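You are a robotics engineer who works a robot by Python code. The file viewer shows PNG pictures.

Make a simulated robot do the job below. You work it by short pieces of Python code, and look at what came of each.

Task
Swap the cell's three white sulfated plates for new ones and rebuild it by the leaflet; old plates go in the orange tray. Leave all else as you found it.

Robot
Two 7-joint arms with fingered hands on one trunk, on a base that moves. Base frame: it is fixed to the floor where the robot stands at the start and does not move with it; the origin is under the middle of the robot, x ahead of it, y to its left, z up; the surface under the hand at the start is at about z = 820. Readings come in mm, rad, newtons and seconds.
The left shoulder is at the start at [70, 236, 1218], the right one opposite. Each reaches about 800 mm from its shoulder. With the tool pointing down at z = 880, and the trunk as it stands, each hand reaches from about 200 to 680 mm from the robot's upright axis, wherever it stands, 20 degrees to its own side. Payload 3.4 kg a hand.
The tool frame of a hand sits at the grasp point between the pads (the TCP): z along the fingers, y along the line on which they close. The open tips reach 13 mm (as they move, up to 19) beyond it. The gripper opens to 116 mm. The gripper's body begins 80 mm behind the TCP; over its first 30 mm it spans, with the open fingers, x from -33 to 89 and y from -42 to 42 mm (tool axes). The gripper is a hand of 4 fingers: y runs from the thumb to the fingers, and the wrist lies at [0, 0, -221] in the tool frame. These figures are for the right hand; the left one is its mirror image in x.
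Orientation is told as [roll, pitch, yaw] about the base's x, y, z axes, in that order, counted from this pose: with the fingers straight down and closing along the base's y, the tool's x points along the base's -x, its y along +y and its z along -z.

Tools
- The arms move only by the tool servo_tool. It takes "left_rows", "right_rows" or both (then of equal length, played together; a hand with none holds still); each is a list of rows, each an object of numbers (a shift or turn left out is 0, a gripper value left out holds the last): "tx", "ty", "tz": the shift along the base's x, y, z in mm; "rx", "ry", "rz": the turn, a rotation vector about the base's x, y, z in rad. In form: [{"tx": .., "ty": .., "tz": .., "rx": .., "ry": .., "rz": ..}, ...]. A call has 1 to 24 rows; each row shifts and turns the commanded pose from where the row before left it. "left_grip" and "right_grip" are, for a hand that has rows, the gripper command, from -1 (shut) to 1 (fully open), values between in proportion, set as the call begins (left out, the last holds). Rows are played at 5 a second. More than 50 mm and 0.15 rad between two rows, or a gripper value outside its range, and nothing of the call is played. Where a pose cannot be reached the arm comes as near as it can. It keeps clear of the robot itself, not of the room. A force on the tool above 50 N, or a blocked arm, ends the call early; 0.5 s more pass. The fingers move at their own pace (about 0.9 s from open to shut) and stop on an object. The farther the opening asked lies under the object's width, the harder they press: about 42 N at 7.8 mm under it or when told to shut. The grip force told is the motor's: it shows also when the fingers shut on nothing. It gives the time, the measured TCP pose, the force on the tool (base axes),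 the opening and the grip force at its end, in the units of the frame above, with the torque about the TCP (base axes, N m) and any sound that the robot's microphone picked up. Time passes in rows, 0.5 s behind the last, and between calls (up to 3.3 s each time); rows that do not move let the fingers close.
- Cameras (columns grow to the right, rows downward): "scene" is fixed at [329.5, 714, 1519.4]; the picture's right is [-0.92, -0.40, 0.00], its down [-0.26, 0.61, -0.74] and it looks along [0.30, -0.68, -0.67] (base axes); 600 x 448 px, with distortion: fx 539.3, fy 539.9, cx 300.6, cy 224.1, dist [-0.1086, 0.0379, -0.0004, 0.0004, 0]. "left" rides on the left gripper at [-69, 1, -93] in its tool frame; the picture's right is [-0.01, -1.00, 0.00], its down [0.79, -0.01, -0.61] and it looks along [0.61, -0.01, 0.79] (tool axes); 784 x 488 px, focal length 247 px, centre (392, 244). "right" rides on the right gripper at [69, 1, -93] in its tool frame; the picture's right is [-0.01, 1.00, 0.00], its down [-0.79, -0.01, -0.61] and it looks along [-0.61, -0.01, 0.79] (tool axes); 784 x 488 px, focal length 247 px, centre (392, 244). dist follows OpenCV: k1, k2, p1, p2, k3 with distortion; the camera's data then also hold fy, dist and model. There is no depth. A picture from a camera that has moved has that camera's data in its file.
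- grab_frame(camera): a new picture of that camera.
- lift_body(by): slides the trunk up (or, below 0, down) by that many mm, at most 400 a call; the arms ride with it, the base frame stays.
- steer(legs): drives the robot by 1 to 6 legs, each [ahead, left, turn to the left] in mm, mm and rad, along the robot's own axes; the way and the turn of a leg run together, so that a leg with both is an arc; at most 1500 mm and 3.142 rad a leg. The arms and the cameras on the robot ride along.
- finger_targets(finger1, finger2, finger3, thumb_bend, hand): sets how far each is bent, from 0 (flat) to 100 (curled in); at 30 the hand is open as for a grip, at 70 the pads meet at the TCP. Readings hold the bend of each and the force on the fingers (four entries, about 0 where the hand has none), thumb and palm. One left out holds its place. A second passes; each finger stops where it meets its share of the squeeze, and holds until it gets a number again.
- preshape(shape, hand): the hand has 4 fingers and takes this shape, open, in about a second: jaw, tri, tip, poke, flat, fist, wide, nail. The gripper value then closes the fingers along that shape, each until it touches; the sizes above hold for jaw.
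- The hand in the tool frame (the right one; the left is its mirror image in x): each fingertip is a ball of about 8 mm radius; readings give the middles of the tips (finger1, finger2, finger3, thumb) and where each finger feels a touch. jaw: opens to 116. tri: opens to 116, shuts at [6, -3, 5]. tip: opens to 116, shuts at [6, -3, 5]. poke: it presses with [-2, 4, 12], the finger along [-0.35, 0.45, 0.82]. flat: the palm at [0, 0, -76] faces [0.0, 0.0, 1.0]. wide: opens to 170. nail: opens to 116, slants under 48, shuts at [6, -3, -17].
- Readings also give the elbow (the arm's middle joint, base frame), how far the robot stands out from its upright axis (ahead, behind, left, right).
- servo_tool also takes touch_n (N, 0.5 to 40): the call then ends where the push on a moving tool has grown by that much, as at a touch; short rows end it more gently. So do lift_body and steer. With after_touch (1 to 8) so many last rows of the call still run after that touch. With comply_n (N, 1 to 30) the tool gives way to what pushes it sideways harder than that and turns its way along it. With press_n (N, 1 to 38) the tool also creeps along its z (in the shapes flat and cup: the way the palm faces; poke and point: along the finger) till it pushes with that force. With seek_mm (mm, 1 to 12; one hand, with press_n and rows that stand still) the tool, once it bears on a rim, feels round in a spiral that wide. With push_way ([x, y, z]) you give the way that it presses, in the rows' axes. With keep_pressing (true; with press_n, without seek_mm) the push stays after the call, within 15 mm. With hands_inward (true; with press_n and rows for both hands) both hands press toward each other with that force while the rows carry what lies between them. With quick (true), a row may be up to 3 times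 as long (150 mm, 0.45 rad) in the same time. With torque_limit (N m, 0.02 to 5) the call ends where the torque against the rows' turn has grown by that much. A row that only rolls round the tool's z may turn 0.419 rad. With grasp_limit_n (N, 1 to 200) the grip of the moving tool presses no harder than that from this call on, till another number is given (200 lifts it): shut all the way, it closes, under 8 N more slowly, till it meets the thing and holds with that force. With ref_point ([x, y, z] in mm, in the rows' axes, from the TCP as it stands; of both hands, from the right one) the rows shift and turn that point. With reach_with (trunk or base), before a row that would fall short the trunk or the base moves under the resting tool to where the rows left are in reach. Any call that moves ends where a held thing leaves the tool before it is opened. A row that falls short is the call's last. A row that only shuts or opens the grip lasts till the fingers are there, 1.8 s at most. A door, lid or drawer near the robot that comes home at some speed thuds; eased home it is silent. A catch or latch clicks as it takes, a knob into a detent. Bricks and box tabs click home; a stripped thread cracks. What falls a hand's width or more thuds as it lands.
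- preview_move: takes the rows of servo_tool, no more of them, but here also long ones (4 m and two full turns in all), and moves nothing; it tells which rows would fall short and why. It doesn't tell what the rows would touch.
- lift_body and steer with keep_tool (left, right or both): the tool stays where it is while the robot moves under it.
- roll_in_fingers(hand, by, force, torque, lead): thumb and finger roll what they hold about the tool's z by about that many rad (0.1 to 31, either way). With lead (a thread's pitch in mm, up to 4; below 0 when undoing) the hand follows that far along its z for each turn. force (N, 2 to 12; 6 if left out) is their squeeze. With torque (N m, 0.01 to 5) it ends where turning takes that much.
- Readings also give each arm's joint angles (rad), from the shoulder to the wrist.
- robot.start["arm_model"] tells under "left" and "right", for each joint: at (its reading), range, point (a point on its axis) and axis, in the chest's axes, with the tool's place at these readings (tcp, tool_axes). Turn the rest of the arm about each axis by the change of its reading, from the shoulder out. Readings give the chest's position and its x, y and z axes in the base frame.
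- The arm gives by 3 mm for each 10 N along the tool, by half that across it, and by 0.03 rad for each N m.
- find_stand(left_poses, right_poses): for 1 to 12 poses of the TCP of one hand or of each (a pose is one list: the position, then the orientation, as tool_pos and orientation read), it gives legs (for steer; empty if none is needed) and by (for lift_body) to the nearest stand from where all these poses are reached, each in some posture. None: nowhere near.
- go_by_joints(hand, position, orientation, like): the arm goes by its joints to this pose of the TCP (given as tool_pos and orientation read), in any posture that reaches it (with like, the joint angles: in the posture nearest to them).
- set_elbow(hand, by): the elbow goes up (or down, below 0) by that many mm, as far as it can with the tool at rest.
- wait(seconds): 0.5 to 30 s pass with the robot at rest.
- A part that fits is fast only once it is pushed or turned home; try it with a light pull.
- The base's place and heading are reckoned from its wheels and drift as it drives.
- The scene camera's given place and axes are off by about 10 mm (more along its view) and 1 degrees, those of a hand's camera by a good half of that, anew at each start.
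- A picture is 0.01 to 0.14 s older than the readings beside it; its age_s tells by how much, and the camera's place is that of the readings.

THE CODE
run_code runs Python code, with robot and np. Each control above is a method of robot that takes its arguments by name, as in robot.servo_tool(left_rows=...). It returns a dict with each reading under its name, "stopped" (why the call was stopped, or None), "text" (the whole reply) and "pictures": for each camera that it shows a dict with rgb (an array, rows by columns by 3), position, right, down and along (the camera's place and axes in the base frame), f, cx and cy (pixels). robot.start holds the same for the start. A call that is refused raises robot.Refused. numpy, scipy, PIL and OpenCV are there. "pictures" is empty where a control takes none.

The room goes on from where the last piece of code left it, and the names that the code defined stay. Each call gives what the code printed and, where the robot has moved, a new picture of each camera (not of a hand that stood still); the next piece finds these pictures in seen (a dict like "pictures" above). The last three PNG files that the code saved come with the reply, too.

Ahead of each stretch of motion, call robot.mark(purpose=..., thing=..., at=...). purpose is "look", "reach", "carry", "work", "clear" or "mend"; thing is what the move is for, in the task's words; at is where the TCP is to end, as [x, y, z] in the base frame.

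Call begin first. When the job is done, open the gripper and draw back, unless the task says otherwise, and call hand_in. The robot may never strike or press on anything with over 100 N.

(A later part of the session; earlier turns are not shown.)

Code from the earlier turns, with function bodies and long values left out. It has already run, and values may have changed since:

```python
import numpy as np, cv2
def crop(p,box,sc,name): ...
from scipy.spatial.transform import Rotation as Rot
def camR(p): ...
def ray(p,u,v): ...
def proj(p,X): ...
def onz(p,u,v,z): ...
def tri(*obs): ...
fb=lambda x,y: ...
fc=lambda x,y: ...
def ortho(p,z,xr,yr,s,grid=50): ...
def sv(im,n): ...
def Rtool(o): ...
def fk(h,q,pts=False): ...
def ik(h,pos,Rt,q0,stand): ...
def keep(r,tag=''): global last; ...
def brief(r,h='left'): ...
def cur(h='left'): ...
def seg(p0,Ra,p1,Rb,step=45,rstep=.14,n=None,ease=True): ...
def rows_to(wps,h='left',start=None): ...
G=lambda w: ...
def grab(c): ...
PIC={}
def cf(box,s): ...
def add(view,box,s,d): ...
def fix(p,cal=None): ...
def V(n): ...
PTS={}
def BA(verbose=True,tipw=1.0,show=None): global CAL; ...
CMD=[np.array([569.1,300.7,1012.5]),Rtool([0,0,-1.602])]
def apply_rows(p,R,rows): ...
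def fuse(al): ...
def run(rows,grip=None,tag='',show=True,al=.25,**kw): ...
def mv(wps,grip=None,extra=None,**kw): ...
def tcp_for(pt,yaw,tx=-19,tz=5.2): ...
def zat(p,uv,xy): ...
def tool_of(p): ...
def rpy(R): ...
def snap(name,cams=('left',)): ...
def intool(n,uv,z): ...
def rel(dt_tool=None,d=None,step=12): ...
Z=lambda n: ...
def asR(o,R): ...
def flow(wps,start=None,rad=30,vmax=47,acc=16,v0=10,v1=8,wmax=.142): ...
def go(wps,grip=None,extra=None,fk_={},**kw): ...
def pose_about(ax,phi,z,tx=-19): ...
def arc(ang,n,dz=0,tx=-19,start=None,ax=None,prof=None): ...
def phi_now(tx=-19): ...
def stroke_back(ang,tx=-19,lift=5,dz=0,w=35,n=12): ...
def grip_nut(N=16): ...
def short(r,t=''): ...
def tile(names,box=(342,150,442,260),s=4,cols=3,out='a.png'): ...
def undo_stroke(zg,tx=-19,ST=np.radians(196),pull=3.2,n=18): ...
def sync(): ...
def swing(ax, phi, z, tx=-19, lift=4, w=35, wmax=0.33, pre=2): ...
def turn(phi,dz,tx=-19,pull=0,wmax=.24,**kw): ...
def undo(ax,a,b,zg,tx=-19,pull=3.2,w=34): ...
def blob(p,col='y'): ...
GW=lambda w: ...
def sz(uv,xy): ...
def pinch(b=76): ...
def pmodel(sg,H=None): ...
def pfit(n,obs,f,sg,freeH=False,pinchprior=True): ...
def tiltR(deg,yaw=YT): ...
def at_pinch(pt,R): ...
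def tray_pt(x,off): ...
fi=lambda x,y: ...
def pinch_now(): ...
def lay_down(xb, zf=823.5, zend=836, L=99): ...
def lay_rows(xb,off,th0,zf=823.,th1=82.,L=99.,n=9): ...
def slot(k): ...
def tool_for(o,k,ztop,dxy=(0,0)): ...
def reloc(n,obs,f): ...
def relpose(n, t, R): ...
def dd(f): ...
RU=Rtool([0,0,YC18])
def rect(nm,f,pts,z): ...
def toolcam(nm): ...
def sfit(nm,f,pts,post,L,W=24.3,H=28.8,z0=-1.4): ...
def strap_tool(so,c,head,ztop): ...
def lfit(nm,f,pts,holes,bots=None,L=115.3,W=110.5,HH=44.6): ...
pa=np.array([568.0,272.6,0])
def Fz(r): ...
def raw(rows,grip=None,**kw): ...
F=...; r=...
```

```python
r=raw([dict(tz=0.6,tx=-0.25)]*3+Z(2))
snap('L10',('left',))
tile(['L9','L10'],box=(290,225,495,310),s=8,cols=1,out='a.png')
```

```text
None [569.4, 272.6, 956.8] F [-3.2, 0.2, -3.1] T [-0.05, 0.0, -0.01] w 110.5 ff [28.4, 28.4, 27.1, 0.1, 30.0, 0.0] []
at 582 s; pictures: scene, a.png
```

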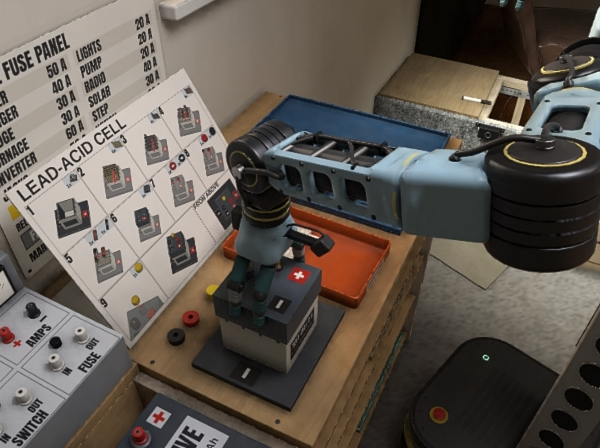

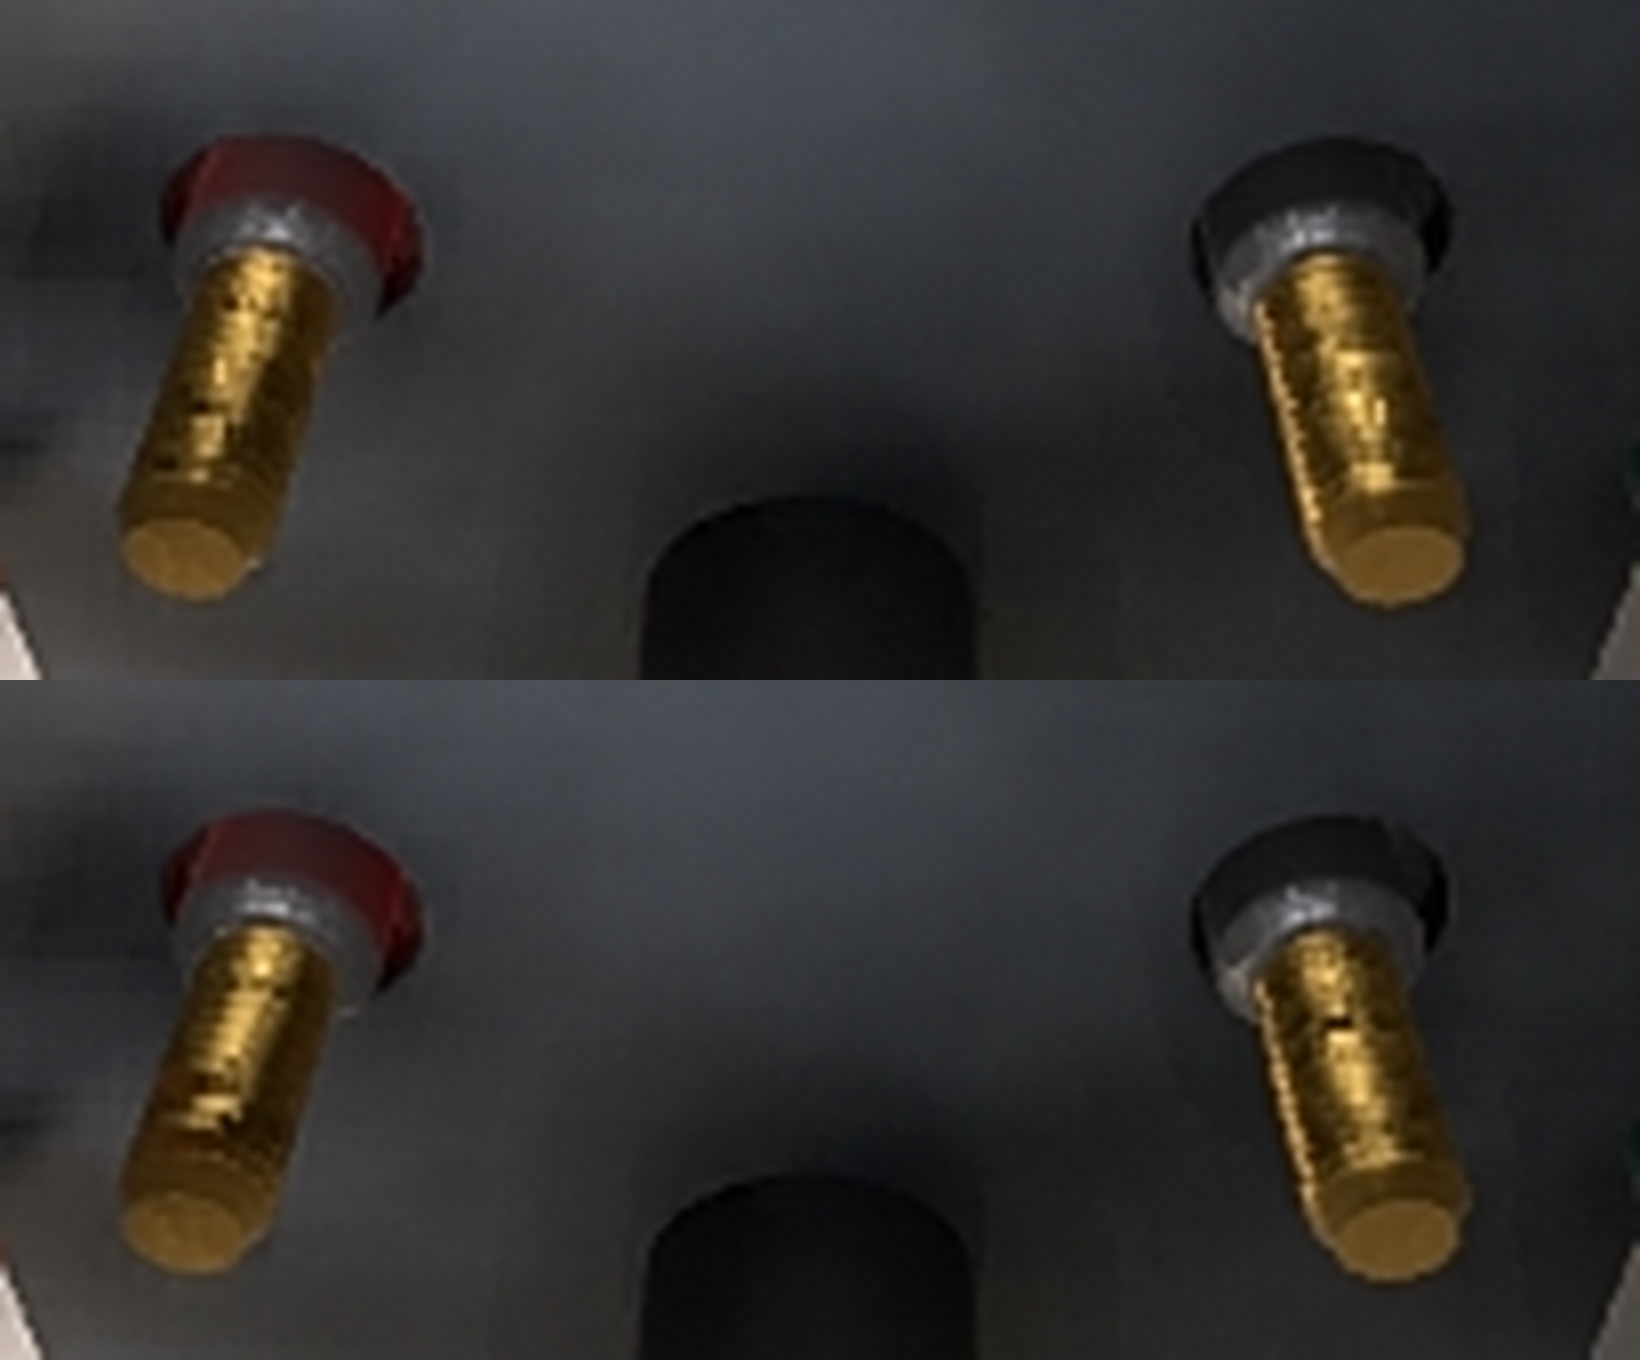

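```python
for k in PIC:
    if k.startswith('w') and 'tips' in PIC[k] and not k.endswith('scene'): print(k,PIC[k]['rd'][0].round(0),np.round(rpy(PIC[k]['tR']),2),np.array(PIC[k]['tips']).round(0).tolist())
print([k for k in PIC if k.startswith('w') and k.endswith('scene')])
tile(['w3','w4','w5','w14'],box=(140,130,640,450),s=1.7,cols=2,out='a.png')
```

```text
w1 [570. 320. 999.] [-0.   0.  -1.6] [[-19.0, 37.0, -4.0], [19.0, 36.0, -6.0], [19.0, -38.0, -4.0], [-18.0, -29.0, -12.0]]
w2 [556. 242. 963.] [-0.    0.1   3.11] [[-18.0, 23.0, 4.0], [19.0, 23.0, 5.0], [19.0, -23.0, 4.0], [-18.0, -23.0, 4.0]]
w3 [570. 317. 951.] [-0.   0.  -1.6] [[-20.0, 16.0, -18.0], [19.0, 6.0, -18.0], [19.0, -5.0, -20.0], [-19.0, -15.0, -18.0]]
w4 [571. 319. 957.] [-0.   0.  -1.6] [[-18.0, 15.0, -18.0], [19.0, 6.0, -18.0], [19.0, -6.0, -18.0], [-19.0, -15.0, -18.0]]
w5 [570. 318. 984.] [-0.   0.  -1.6] [[-19.0, 16.0, -18.0], [19.0, 6.0, -18.0], [19.0, -6.0, -18.0], [-19.0, -15.0, -18.0]]
w6 [613. 240. 962.] [ 0.  -0.   3.1] [[-19.0, 23.0, 4.0], [19.0, 23.0, 5.0], [19.0, -23.0, 5.0], [-19.0, -23.0, 4.0]]
w7 [566. 225. 995.] [-0.   -0.   -1.61] [[-19.0, 25.0, -17.0], [19.0, 24.0, -16.0], [19.0, -25.0, -17.0], [-19.0, -26.0, -17.0]]
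w8 [568. 222. 953.] [-0.   0.  -1.6] [[-19.0, 25.0, -17.0], [19.0, 25.0, -17.0], [19.0, -25.0, -17.0], [-19.0, -26.0, -17.0]]
w9 [566. 221. 952.] [-0.    0.   -1.61] [[-20.0, 7.0, -18.0], [19.0, 15.0, -19.0], [19.0, -15.0, -19.0], [-20.0, -5.0, -18.0]]
w10 [568. 220. 980.] [-0.    0.   -1.61] [[-20.0, 7.0, -18.0], [18.0, 15.0, -18.0], [19.0, -15.0, -18.0], [-20.0, -5.0, -18.0]]
w11 [607. 250. 975.] [-0.01 -0.   -1.32] [[-20.0, 7.0, -18.0], [18.0, 15.0, -18.0], [19.0, -15.0, -18.0], [-20.0, -5.0, -18.0]]
w12 [608. 250. 968.] [-0.01 -0.   -1.32] [[-20.0, 7.0, -18.0], [19.0, 15.0, -19.0], [19.0, -15.0, -18.0], [-20.0, -5.0, -18.0]]
w13 [608. 250. 963.] [-0.01 -0.   -1.32] [[-18.0, 24.0, -17.0], [19.0, 24.0, -18.0], [19.0, -24.0, -18.0], [-19.0, -23.0, -17.0]]
w14 [608. 252. 959.] [-0.01 -0.   -1.32] [[-20.0, 6.0, -19.0], [19.0, 17.0, -18.0], [19.0, -18.0, -18.0], [-19.0, -5.0, -18.0]]
w15 [608. 252. 975.] [-0.01 -0.   -1.32] [[-20.0, 6.0, -19.0], [19.0, 17.0, -18.0], [19.0, -18.0, -18.0], [-19.0, -5.0, -18.0]]
w16 [ 492. -169.  842.] [ 0.    0.   -1.79] [[-20.0, 6.0, -19.0], [19.0, 18.0, -18.0], [20.0, -17.0, -18.0], [-19.0, -5.0, -18.0]]
w17 [ 491. -170.  817.] [ 0.    0.   -1.79] [[-20.0, 6.0, -19.0], [19.0, 18.0, -18.0], [20.0, -17.0, -19.0], [-19.0, -5.0, -18.0]]
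w18 [ 494. -141.  961.] [ 0.    0.   -1.79] [[-19.0, 24.0, -17.0], [19.0, 24.0, -18.0], [19.0, -24.0, -17.0], [-19.0, -24.0, -17.0]]
w6g [614. 240. 942.] [0.01 0.   3.1 ] [[-19.0, 14.0, 3.0], [19.0, 4.0, 3.0], [19.0, -4.0, 4.0], [-19.0, -13.0, 3.0]]
w6u [ 614.  240. 1040.] [ 0.  -0.   3.1] [[-19.0, 14.0, 3.0], [19.0, 4.0, 3.0], [19.0, -4.0, 4.0], [-18.0, -13.0, 3.0]]
w6t [680.  35. 952.] [-0.    0.52  3.08] [[-19.0, 14.0, 3.0], [19.0, 4.0, 3.0], [19.0, -4.0, 4.0], [-19.0, -12.0, 3.0]]
w6l [609.  41. 855.] [-0.01  0.52  3.08] [[-19.0, 14.0, 3.0], [19.0, 5.0, 4.0], [19.0, -4.0, 4.0], [-19.0, -14.0, 3.0]]
w2r [556. 242. 963.] [-0.    0.1   3.11] [[-18.0, 23.0, 4.0], [19.0, 23.0, 5.0], [19.0, -23.0, 4.0], [-18.0, -23.0, 4.0]]
w2g [559. 242. 944.] [-0.   0.1  3.1] [[-19.0, 14.0, 4.0], [19.0, 5.0, 3.0], [19.0, -5.0, 3.0], [-18.0, -13.0, 3.0]]
w2t [675.  36. 956.] [-0.    0.52  3.08] [[-19.0, 14.0, 4.0], [19.0, 5.0, 3.0], [20.0, -4.0, 3.0], [-18.0, -13.0, 3.0]]
w2l [603.  40. 856.] [-0.    0.52  3.07] [[-19.0, 15.0, 5.0], [19.0, 5.0, 3.0], [19.0, -5.0, 3.0], [-18.0, -13.0, 4.0]]
['w1_scene', 'w2_scene', 'w4_scene', 'w6_scene', 'w7_scene', 'w16_scene', 'w6u_scene', 'w6t_scene', 'w6l_scene', 'w2t_scene', 'w2l_scene']
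at 582 s; pictures: a.png
```

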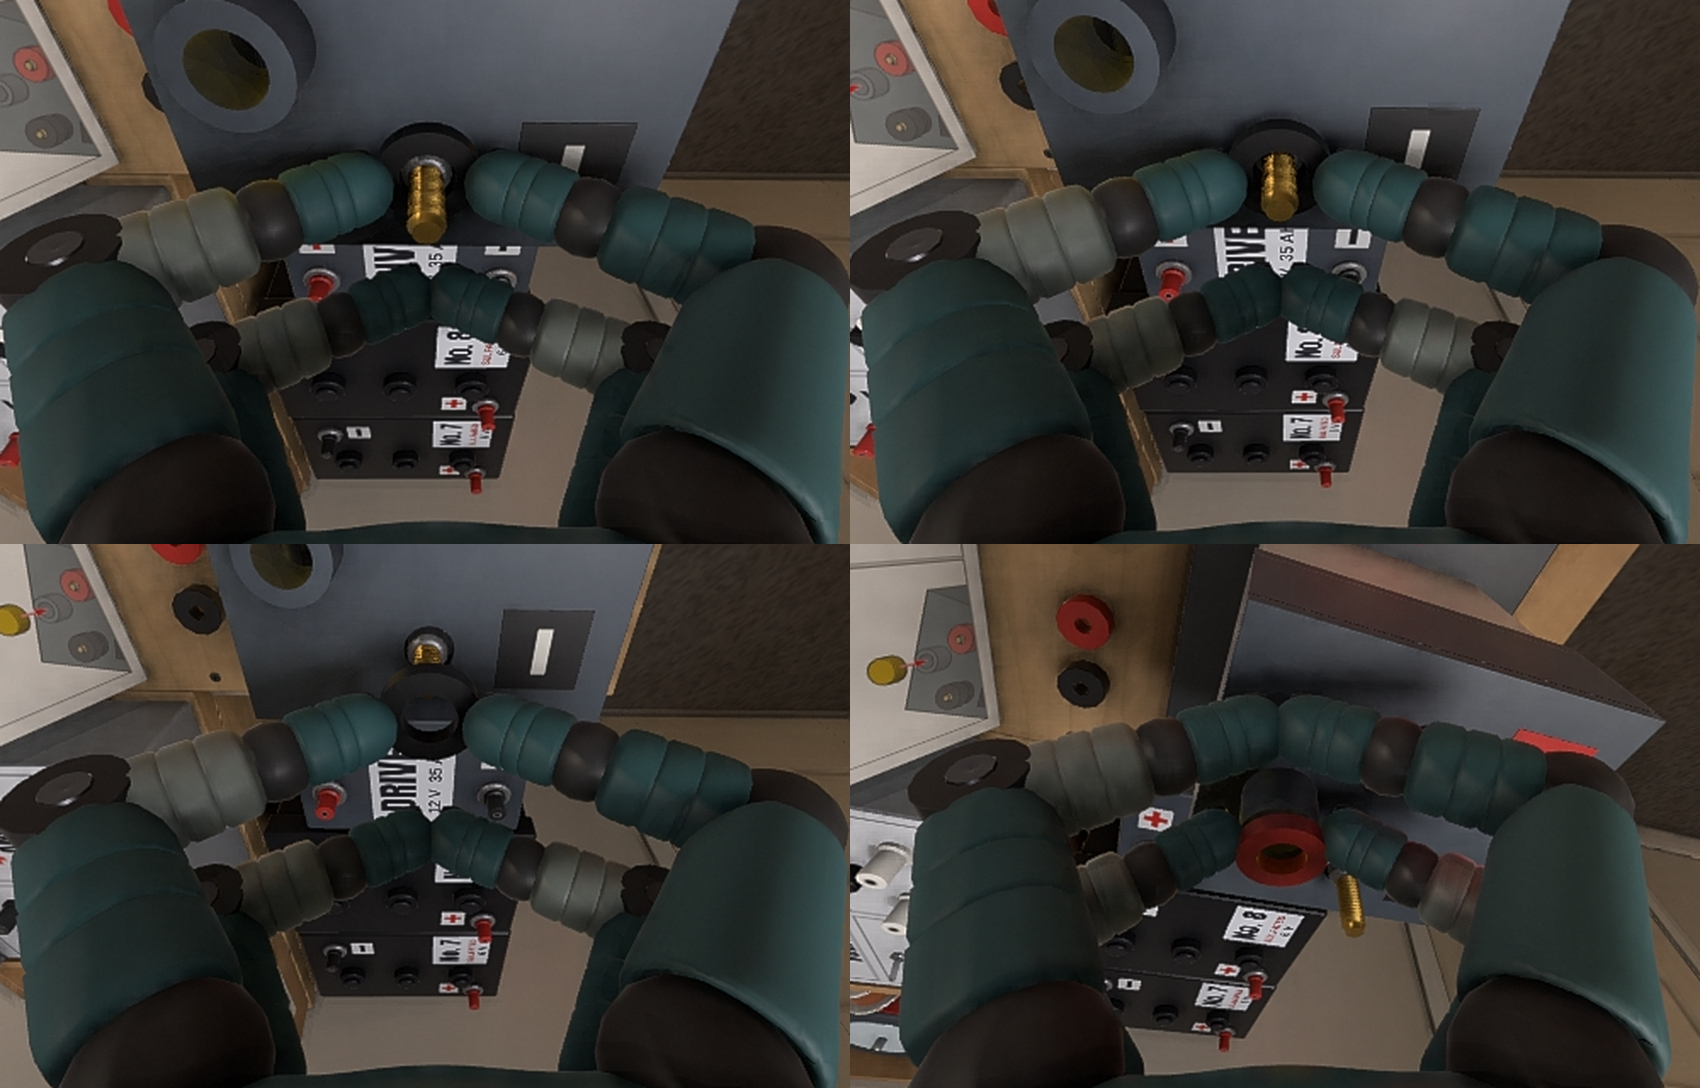

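```python
crop(PIC['b1u'],(360,0,560,150),8,'a.png')
crop(PIC['t1g'],(290,310,470,420),8,'b.png')
crop(PIC['s1g'],(300,300,490,420),8,'c.png')
def inplane(nm,uv,x0):
    q=toolcam(nm); d=np.array(q['along'])+np.array(q['right'])*(uv[0]-q['cx'])/q['f']+np.array(q['down'])*(uv[1]-q['cy'])/q['f']
    return q['position']+d*(x0-q['position'][0])/d[0]
f=cf((140,130),1.7)
for uv in ((362,180),(267,218),(62,255),(497,181),(586,217),(800,272)): print('nail',inplane('w3',f(*uv),-19).round(1))
for uv in ((358,208),(330,228),(252,258),(424,208),(452,227),(530,268)): print('wide',inplane('b1g',uv,-19).round(1))
```

```text
nail [-19.   15.5 -16. ]
nail [-19.   32.6 -28.9]
nail [-19.  66. -39.]
nail [-19.  -14.4 -16.3]
nail [-19.  -30.5 -28.5]
nail [-19.  -63.  -42.9]
wide [-19.   15.6   4.9]
wide [-19.   24.9 -11. ]
wide [-19.   47.5 -29. ]
wide [-19.  -13.7   5. ]
wide [-19.  -23.2 -10.2]
wide [-19.  -43.6 -33.8]
at 582 s; pictures: a.png, b.png, c.png
```

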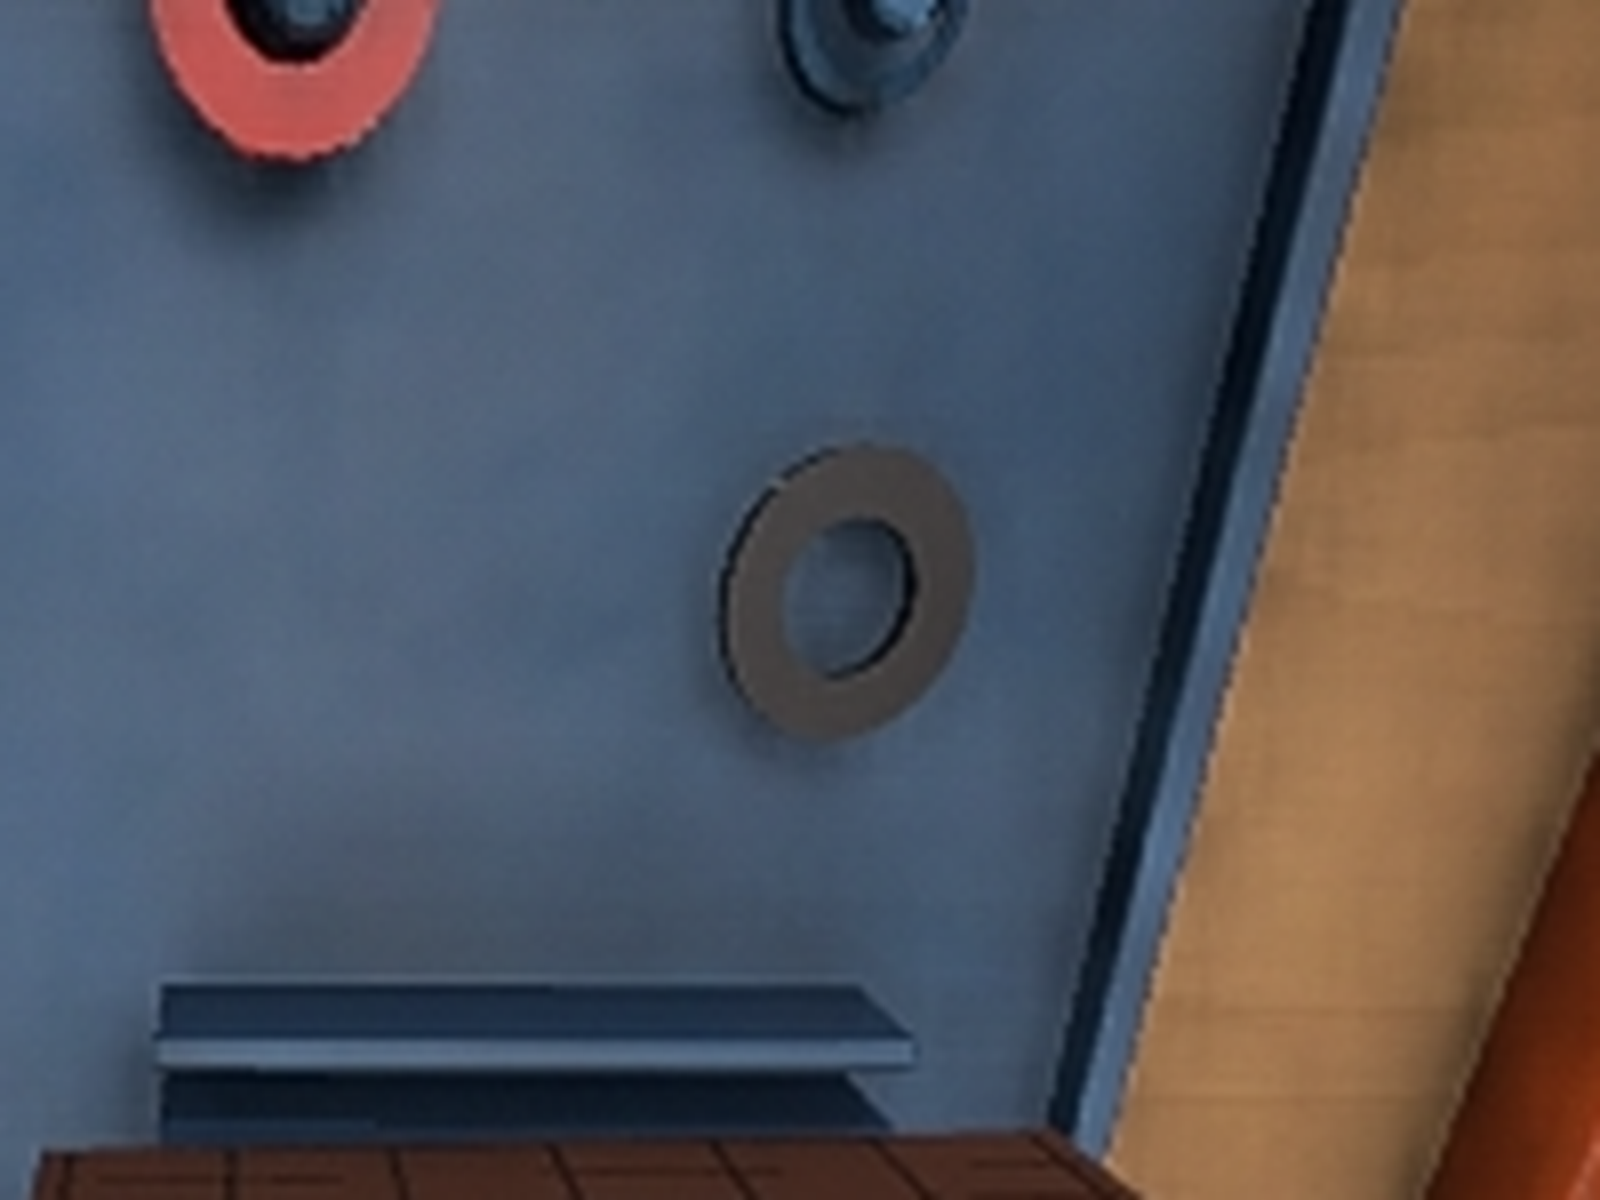

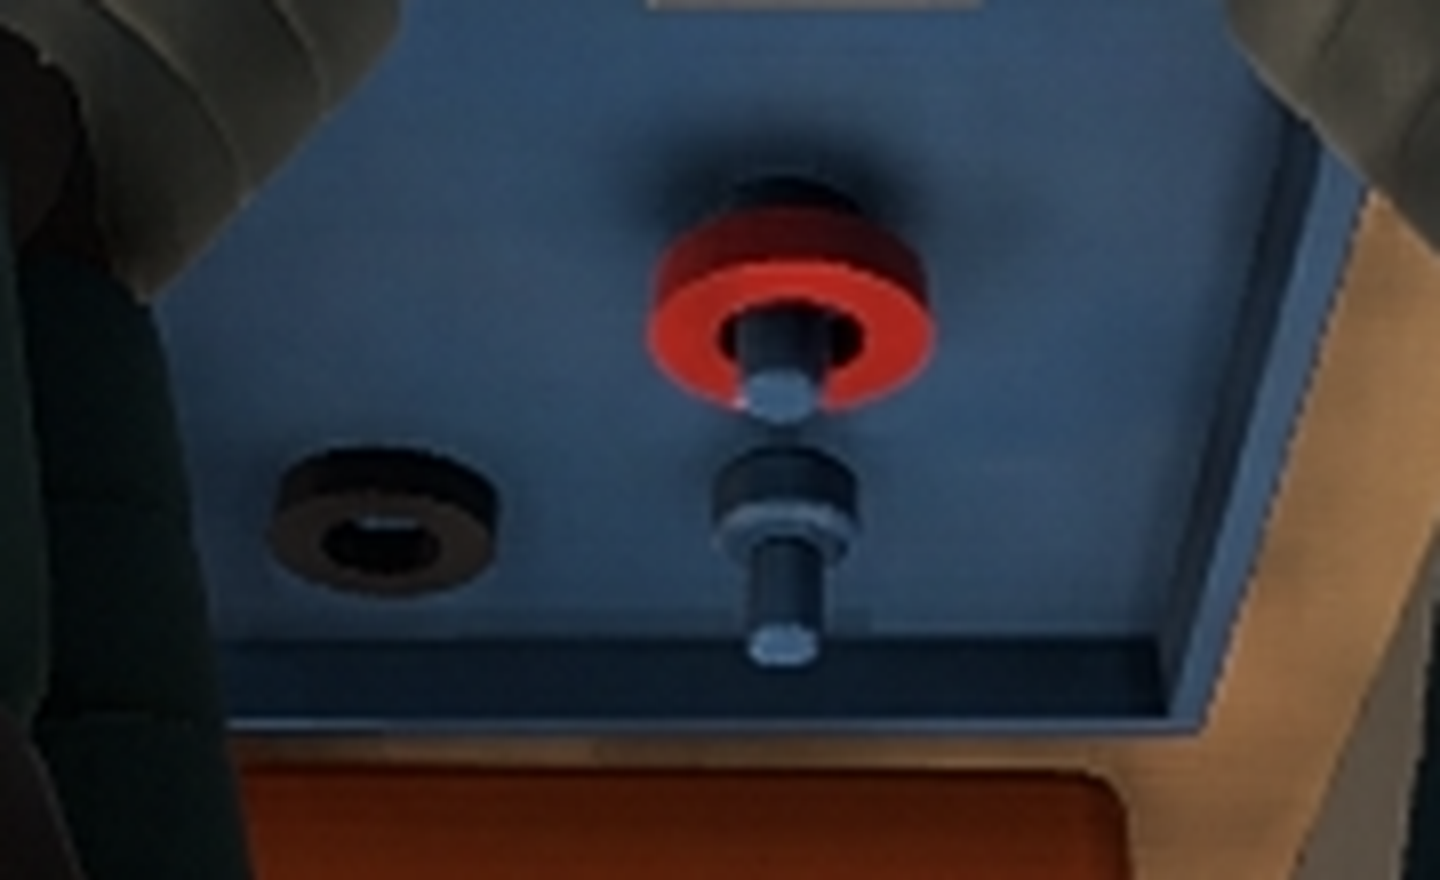

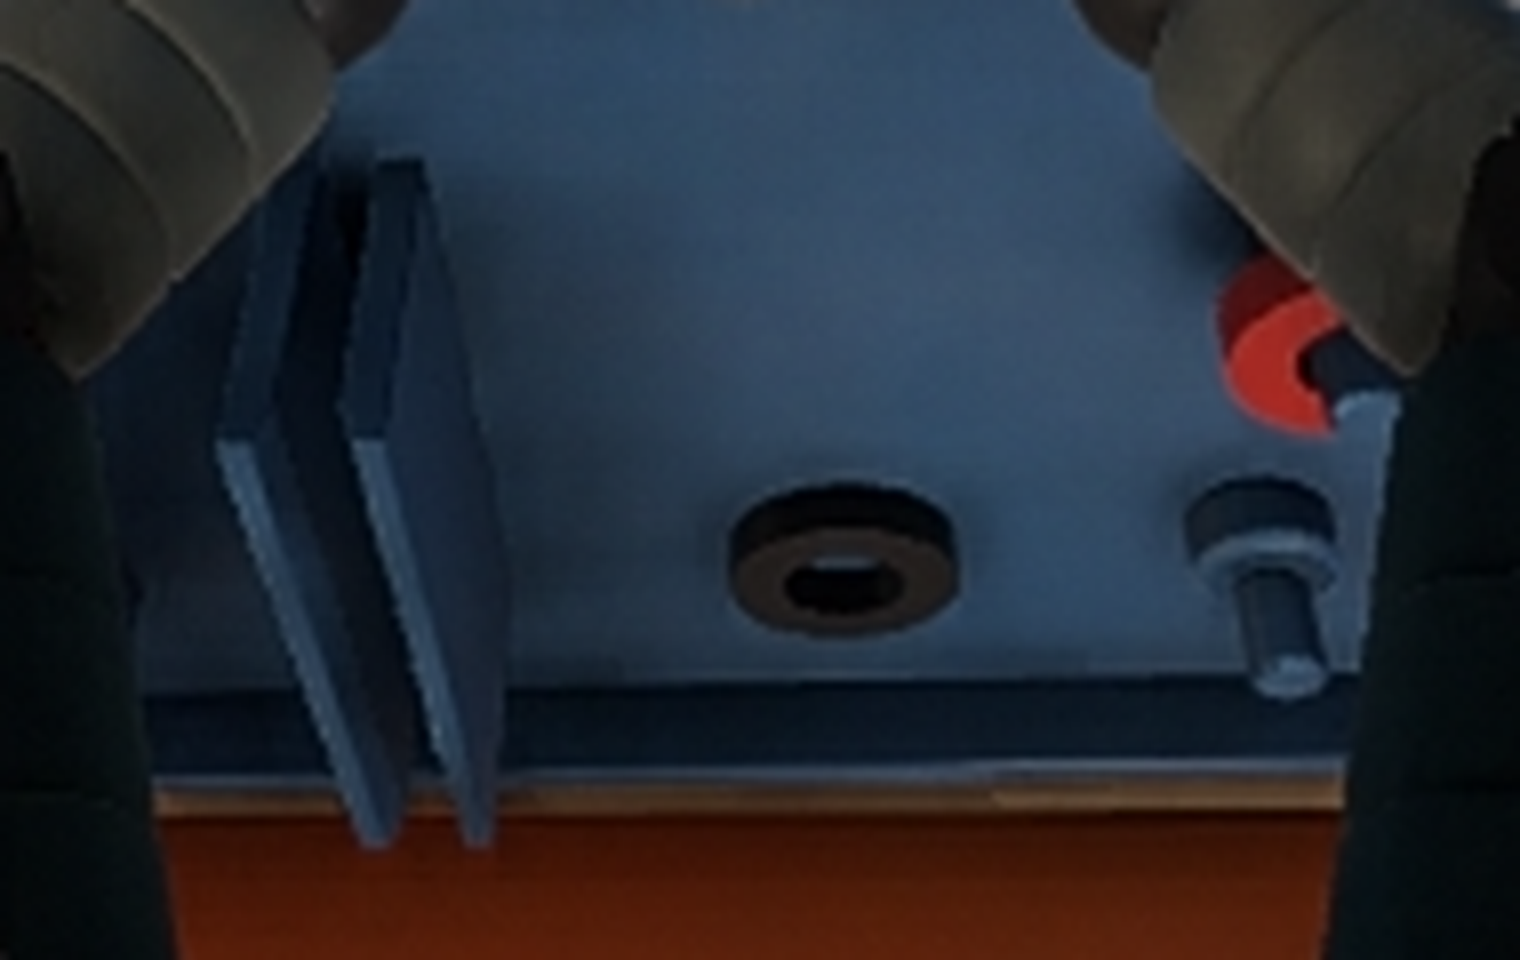

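```python
fa=cf((360,0),8); fb=cf((290,310),8); fc=cf((300,300),8)
def ray(nm,uv):
    p=V(nm); d=np.array(p['along'])+np.array(p['right'])*(uv[0]-p['cx'])/p['f']+np.array(p['down'])*(uv[1]-p['cy'])/p['f']
    return np.array(p['position']),d/np.linalg.norm(d)
def tri2(*obs):
    A=np.zeros((3,3));b=np.zeros(3);rs=[]
    for nm,uv in obs:
        o_,d=ray(nm,uv); M=np.eye(3)-np.outer(d,d); A+=M;b+=M@o_; rs.append((M,o_))
    X=np.linalg.solve(A,b); return X.round(1),[round(float(np.linalg.norm(M@(X-o_))),1) for M,o_ in rs]
print('bwasher top',tri2(('b1u',fa(850,596)),('t1g',fb(382,545)),('s1g',fc(843,583))))
print('peg1 top',tri2(('b1u',fa(903,2)),('t1g',fb(783,647)),('s1g',fc(1293,678))))
print('rwasher top',tri2(('b1u',fa(296,-15)),('t1g',fb(790,338))))
print('peg2 top',intool('t1g',fb(779,396),843)[0])
print('holder -y top',tri2(('b1u',fa(155,1052)),('s1g',fc(370,438))))
print('holder +y top',tri2(('b1u',fa(915,1052)),('s1g',fc(478,850))))
print('holder bottom',intool('b1u',fa(162,985),826.8)[0],intool('b1u',fa(860,987),826.8)[0])
print('back wall',intool('s1g',fc(236,438),855)[0])
print('rim inner bottom',intool('b1u',fa(1313,0),826.8)[0],intool('b1u',fa(1050,1110),826.8)[0],'top',intool('b1u',fa(1350,0),833)[0],intool('b1u',fa(1410,0),833)[0],intool('b1u',fa(1078,1130),833)[0])
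print(intool('t1g',fb(1160,638),826.8)[0],intool('t1g',fb(1168,716),833)[0],intool('t1g',fb(1168,716),835)[0])
print(PTS['peg1'],PTS['peg2'])
```

```text
bwasher top (array([542.4, -92.8, 831.4]), [0.7, 0.8, 1.1])
peg1 top (array([498.8, -97.8, 844.5]), [2.7, 1.2, 1.9])
rwasher top (array([ 496.5, -147.7,  839.5]), [1.5, 1.5])
Traceback (most recent call last):
  File "code150", line 13, in <module>
    print('peg2 top',intool('t1g',fb(779,396),843)[0])
                     ~~~~~~^^^^^^^^^^^^^^^^^^^^^^^
  File "code16", line 16, in intool
    p=V(n); X=onz(p,*uv,z); return X,p['tR'].T@(X-p['tp'])
              ~~~^^^^^^^^^
  File "code2", line 21, in onz
    o,d=ray(p,u,v); return o+d*(z-o[2])/d[2]
        ~~~^^^^^^^
TypeError: ray() takes 2 positional arguments but 3 were given
at 582 s; pictures: none, as the robot has not moved
```

```python
import cv2
ray2=ray
def ray(p,u,v):
    if p.get('dist') is not None and np.any(np.array(p['dist'])!=0):
        K=np.array([[p['f'],0,p['cx']],[0,p.get('fy',p['f']),p['cy']],[0,0,1.]])
        x,y=cv2.undistortPoints(np.array([[[u,v]]],float),K,np.array(p['dist'],float)).ravel()
    else: x,y=(u-p['cx'])/p['f'],(v-p['cy'])/p['f']
    d=np.array(p['along'])+np.array(p['right'])*x+np.array(p['down'])*y
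    return np.array(p['position'],float),d/np.linalg.norm(d)
def tri2(*obs):
    A=np.zeros((3,3));b=np.zeros(3);rs=[]
    for nm,uv in obs:
        o_,d=ray(V(nm),*uv); M=np.eye(3)-np.outer(d,d); A+=M;b+=M@o_; rs.append((M,o_))
    X=np.linalg.solve(A,b); return X.round(1),[round(float(np.linalg.norm(M@(X-o_))),1) for M,o_ in rs]
print('check (580.66,-154.65):',intool('b1',cf((250,60),4)(575,535),935.5)[0])
print('peg2 top',intool('t1g',fb(779,396),843)[0])
print('holder -y top',tri2(('b1u',fa(155,1052)),('s1g',fc(370,438))))
print('holder +y top',tri2(('b1u',fa(915,1052)),('s1g',fc(478,850))))
print('holder bottom',intool('b1u',fa(162,985),826.8)[0],intool('b1u',fa(860,987),826.8)[0])
print('back wall',intool('s1g',fc(236,438),855)[0])
print('rim inner bottom',intool('b1u',fa(1313,0),826.8)[0],intool('b1u',fa(1050,1110),826.8)[0],'top',intool('b1u',fa(1350,0),833)[0],intool('b1u',fa(1410,0),833)[0],intool('b1u',fa(1078,1130),833)[0])
print(intool('t1g',fb(1160,638),826.8)[0],intool('t1g',fb(1168,716),833)[0],intool('t1g',fb(1168,716),835)[0])
print(PTS['peg1'],PTS['peg2'])
```

```text
check (580.66,-154.65): [ 580.66 -154.65  935.5 ]
peg2 top [ 496.13 -143.77  843.  ]
holder -y top (array([ 577.9, -164.9,  851.2]), [1.0, 1.0])
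holder +y top (array([581.1, -85.4, 852.4]), [0.6, 0.6])
holder bottom [ 577.54 -165.02  826.8 ] [580.73 -85.06 826.8 ]
back wall [ 584.92 -172.98  855.  ]
rim inner bottom [500.7  -56.64 826.8 ] [595.06 -60.45 826.8 ] top [501.48 -55.83 833.  ] [501.67 -50.59 833.  ] [595.71 -59.05 833.  ]
[453.56 -51.55 826.8 ] [452.98 -44.69 833.  ] [453.65 -50.14 835.  ]
[498.36 -96.36 843.14] [ 496.01 -146.1   843.12]
at 582 s; pictures: none, as the robot has not moved
```

```python
def fing(w,shape='nail'):
    # returns spheres (y,z,r) for a finger whose tip centre is at y=w
    if shape=='nail':
        k=(w-15.5)/8.5; J=[(w,-17.5,8.0),(32+9*k,-28.7-0.5*k,8.5),(65+8*k,-41-0*k,11)]
    else:
        k=(w-14.5)/9.5; J=[(w,4.5,8.0),(24+10*k,-10.6,8.5),(46+12*k,-31.5,11)]
    out=[]
    for a,b in zip(J[:-1],J[1:]):
        for u in np.linspace(0,1,7): out.append(np.array(a)*(1-u)+np.array(b)*u)
    return np.array(out)
hd=-0.041; Rh=Rot.from_euler('z',hd).as_matrix()
def dbox(P,c,h):
    Q=np.abs((P-np.array(c))@Rh)-np.array(h); return np.linalg.norm(np.maximum(Q,0),axis=1)+np.minimum(Q.max(1),0)
def dcyl(P,c,r_,zt):
    a=np.linalg.norm(P[:,:2]-np.array(c),axis=1)-r_; b=P[:,2]-zt
    return np.linalg.norm(np.maximum(np.c_[a,b],0),axis=1)+np.minimum(np.maximum(a,b),0)
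def obst(P,skip=()):
    D=dict(h1=dbox(P,(585.8,-125.3,826),(6.7,40,26.3)),h2=dbox(P,(627.5,-127,826),(6.7,40,26.3)),rim=dbox(P,(600,-58.3,826),(200,2.5,8.5)),rimx=dbox(P,(448,-200,826),(2.5,200,8.5)),
      p1=np.minimum(dcyl(P,(498.5,-96.8),8,833),dcyl(P,(498.5,-96.8),3.6,844)),p2=np.minimum(dcyl(P,(496.1,-146.1),8,833),dcyl(P,(496.1,-146.1),3.6,844)),otray=dbox(P,(590,-2,826),(140,6,19)))
    return {k:v for k,v in D.items() if k not in skip}
def clear(pt,yaw,tilt,tx,wo=23.5,wc=15.5,shape='nail',skip=()):
    zt=-17.5 if shape=='nail' else 4.5
    R_=Rtool([0,0,yaw])@Rot.from_euler('y',np.radians(tilt)*(1 if tx<0 else -1)).as_matrix()
    best=(1e9,'')
    for st in np.linspace(0,1,5):
        S=[]
        for x_,w_ in ((tx,wo+(wc-wo)*st),(-tx,wo+(5.5-wo)*st)):
            F_=fing(w_,shape)
            for sg in (1,-1): S.append(np.c_[np.full(len(F_),x_),sg*F_[:,0],F_[:,1],F_[:,2]])
        S=np.vstack(S); P=np.array(pt)+(S[:,:3]-[tx,0,zt])@R_.T
        for k,v in obst(P,skip).items():
            m=(v-S[:,3]).min()
            if m<best[0]: best=(m,k)
    return best,R_
_,R_=clear((0,0,0),np.pi,20,-19); print((R_@np.array([38,0,0])).round(1))
for tx in (-19,):
  for tilt in (0,5,10,15,20,25,30):
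    res=[(clear((542.4,-92.8,836.8),np.radians(y),tilt,tx)[0],y) for y in range(-180,180,4)]
    res.sort(key=lambda a:-a[0][0]); print(tx,tilt,[(y,round(b[0],1),b[1]) for b,y in res[:6]])
```

```text
[35.7 -0.  13. ]
-19 0 [(4, np.float64(-4.2), 'p1'), (8, np.float64(-4.7), 'p1'), (0, np.float64(-5.5), 'p1'), (-72, np.float64(-5.7), 'rim'), (-68, np.float64(-5.7), 'rim'), (-64, np.float64(-5.7), 'rim')]
-19 5 [(-64, np.float64(-2.4), 'rim'), (-60, np.float64(-2.4), 'rim'), (-56, np.float64(-2.4), 'rim'), (-52, np.float64(-2.4), 'rim'), (-48, np.float64(-2.4), 'rim'), (-68, np.float64(-2.8), 'h1')]
-19 10 [(-60, np.float64(0.9), 'rim'), (-56, np.float64(0.9), 'rim'), (-52, np.float64(0.9), 'rim'), (-48, np.float64(0.4), 'p1'), (-64, np.float64(-1.4), 'h1'), (-44, np.float64(-1.9), 'p1')]
-19 15 [(-52, np.float64(3.8), 'p2'), (-56, np.float64(2.8), 'h1'), (-48, np.float64(1.7), 'p1'), (-60, np.float64(0.1), 'h1'), (-44, np.float64(-0.4), 'p1'), (4, np.float64(-2.3), 'p1')]
-19 20 [(-52, np.float64(2.8), 'p2'), (-48, np.float64(2.0), 'p2'), (-56, np.float64(1.7), 'h1'), (-44, np.float64(1.5), 'p1'), (-40, np.float64(-0.0), 'p1'), (8, np.float64(-0.1), 'rim')]
-19 25 [(-40, np.float64(2.1), 'p1'), (-44, np.float64(2.0), 'p2'), (-52, np.float64(1.7), 'p2'), (-48, np.float64(1.3), 'p2'), (-36, np.float64(1.1), 'p1'), (-24, np.float64(0.9), 'p1')]
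-19 30 [(-40, np.float64(3.9), 'p2'), (-36, np.float64(3.4), 'rim'), (-32, np.float64(2.5), 'rim'), (-28, np.float64(1.7), 'rim'), (-44, np.float64(1.6), 'p2'), (-24, np.float64(1.0), 'rim')]
at 582 s; pictures: none, as the robot has not moved
```

```python
robot.mark(purpose='clear',thing='lid',at=[568.5,272.5,1005])
r=raw([dict(tz=-1.1,tx=-0.4)]*2)
r=raw(Z(3),GW(128))
fuse(1.0)
gw=at_pinch(np.array([496.3,-147.0,835.2]),RU)
robot.mark(purpose='reach',thing='red washer',at=list(map(float,gw)))
pa=CMD[0].copy()
r=mv([(pa+[0,0,10],None,6),(pa+[0,0,52],RU,18)])
snap('L11',('left','scene'))
r=go([(np.array([560,215,1020.]),None),(np.array([522,-110,950.]),RU),(np.r_[gw[:2],905],RU),(np.r_[gw[:2],862],RU)],GW(36),fk_=dict(rad=35,vmax=45,acc=12,v0=12,v1=4))
snap('rw1',('left','scene'))
crop(PIC['rw1'],(320,130,520,290),7,'a.png')
crop(PIC['rw1_scene'],(200,230,340,390),7,'b.png')
crop(PIC['L11'],(230,60,560,320),4,'c.png')
```

```text
None [569.4, 272.6, 956.6] F [-1.7, 2.4, 1.6] T [-0.05, -0.02, -0.05] w 110.5 ff [28.5, 28.3, 27.7, 0.0, 30.7, 0.1] []
None [568.5, 271.8, 955.5] F [0.7, -0.3, -0.6] T [0.0, 0.02, 0.04] w 127.4 ff [0.0, 0.1, 0.0, 0.1, 0.0, 0.1] []
stop: None | pos [568.7, 270.7, 1006.0] ori [0.001, 0.005, 3.099] F [0.1, 0.0, 0.0] T [-0.03, -0.03, 0.01] w 127.7 gf 0.2
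   > left joints allow a turn about the tool's z of: [1.571, -4.189]
      meas-cmd [ 0.2 -1.1 -1.5] [-0.   -0.01 -0.  ] | tips [[-18.8, 72.1, 2.4], [19.1, 72.0, 1.1], [18.2, -72.0, 1.2], [-19.5, -72.1, 1.0]] ff [0.0, 0.0, 0.0, 0.1, 0.1, 0.0]
stop: None | pos [515.1, -147.5, 861.6] ori [0.001, 0.003, 3.099] F [0.7, -0.7, 0.0] T [0.03, 0.01, 0.0] w 36.3 gf 0.2
   > left joints allow a turn about the tool's z of: [2.967, -3.491]
      meas-cmd [-0.2  0.3 -0.4] [-0. -0. -0.] | tips [[-18.8, 26.0, 4.6], [18.9, 26.0, 4.6], [19.1, -25.7, 4.1], [-18.8, -26.1, 4.0]] ff [0.0, 0.1, 0.0, 0.0, 0.1, 0.0]
at 590 s; pictures: scene, left, a.png, b.png, c.png
```

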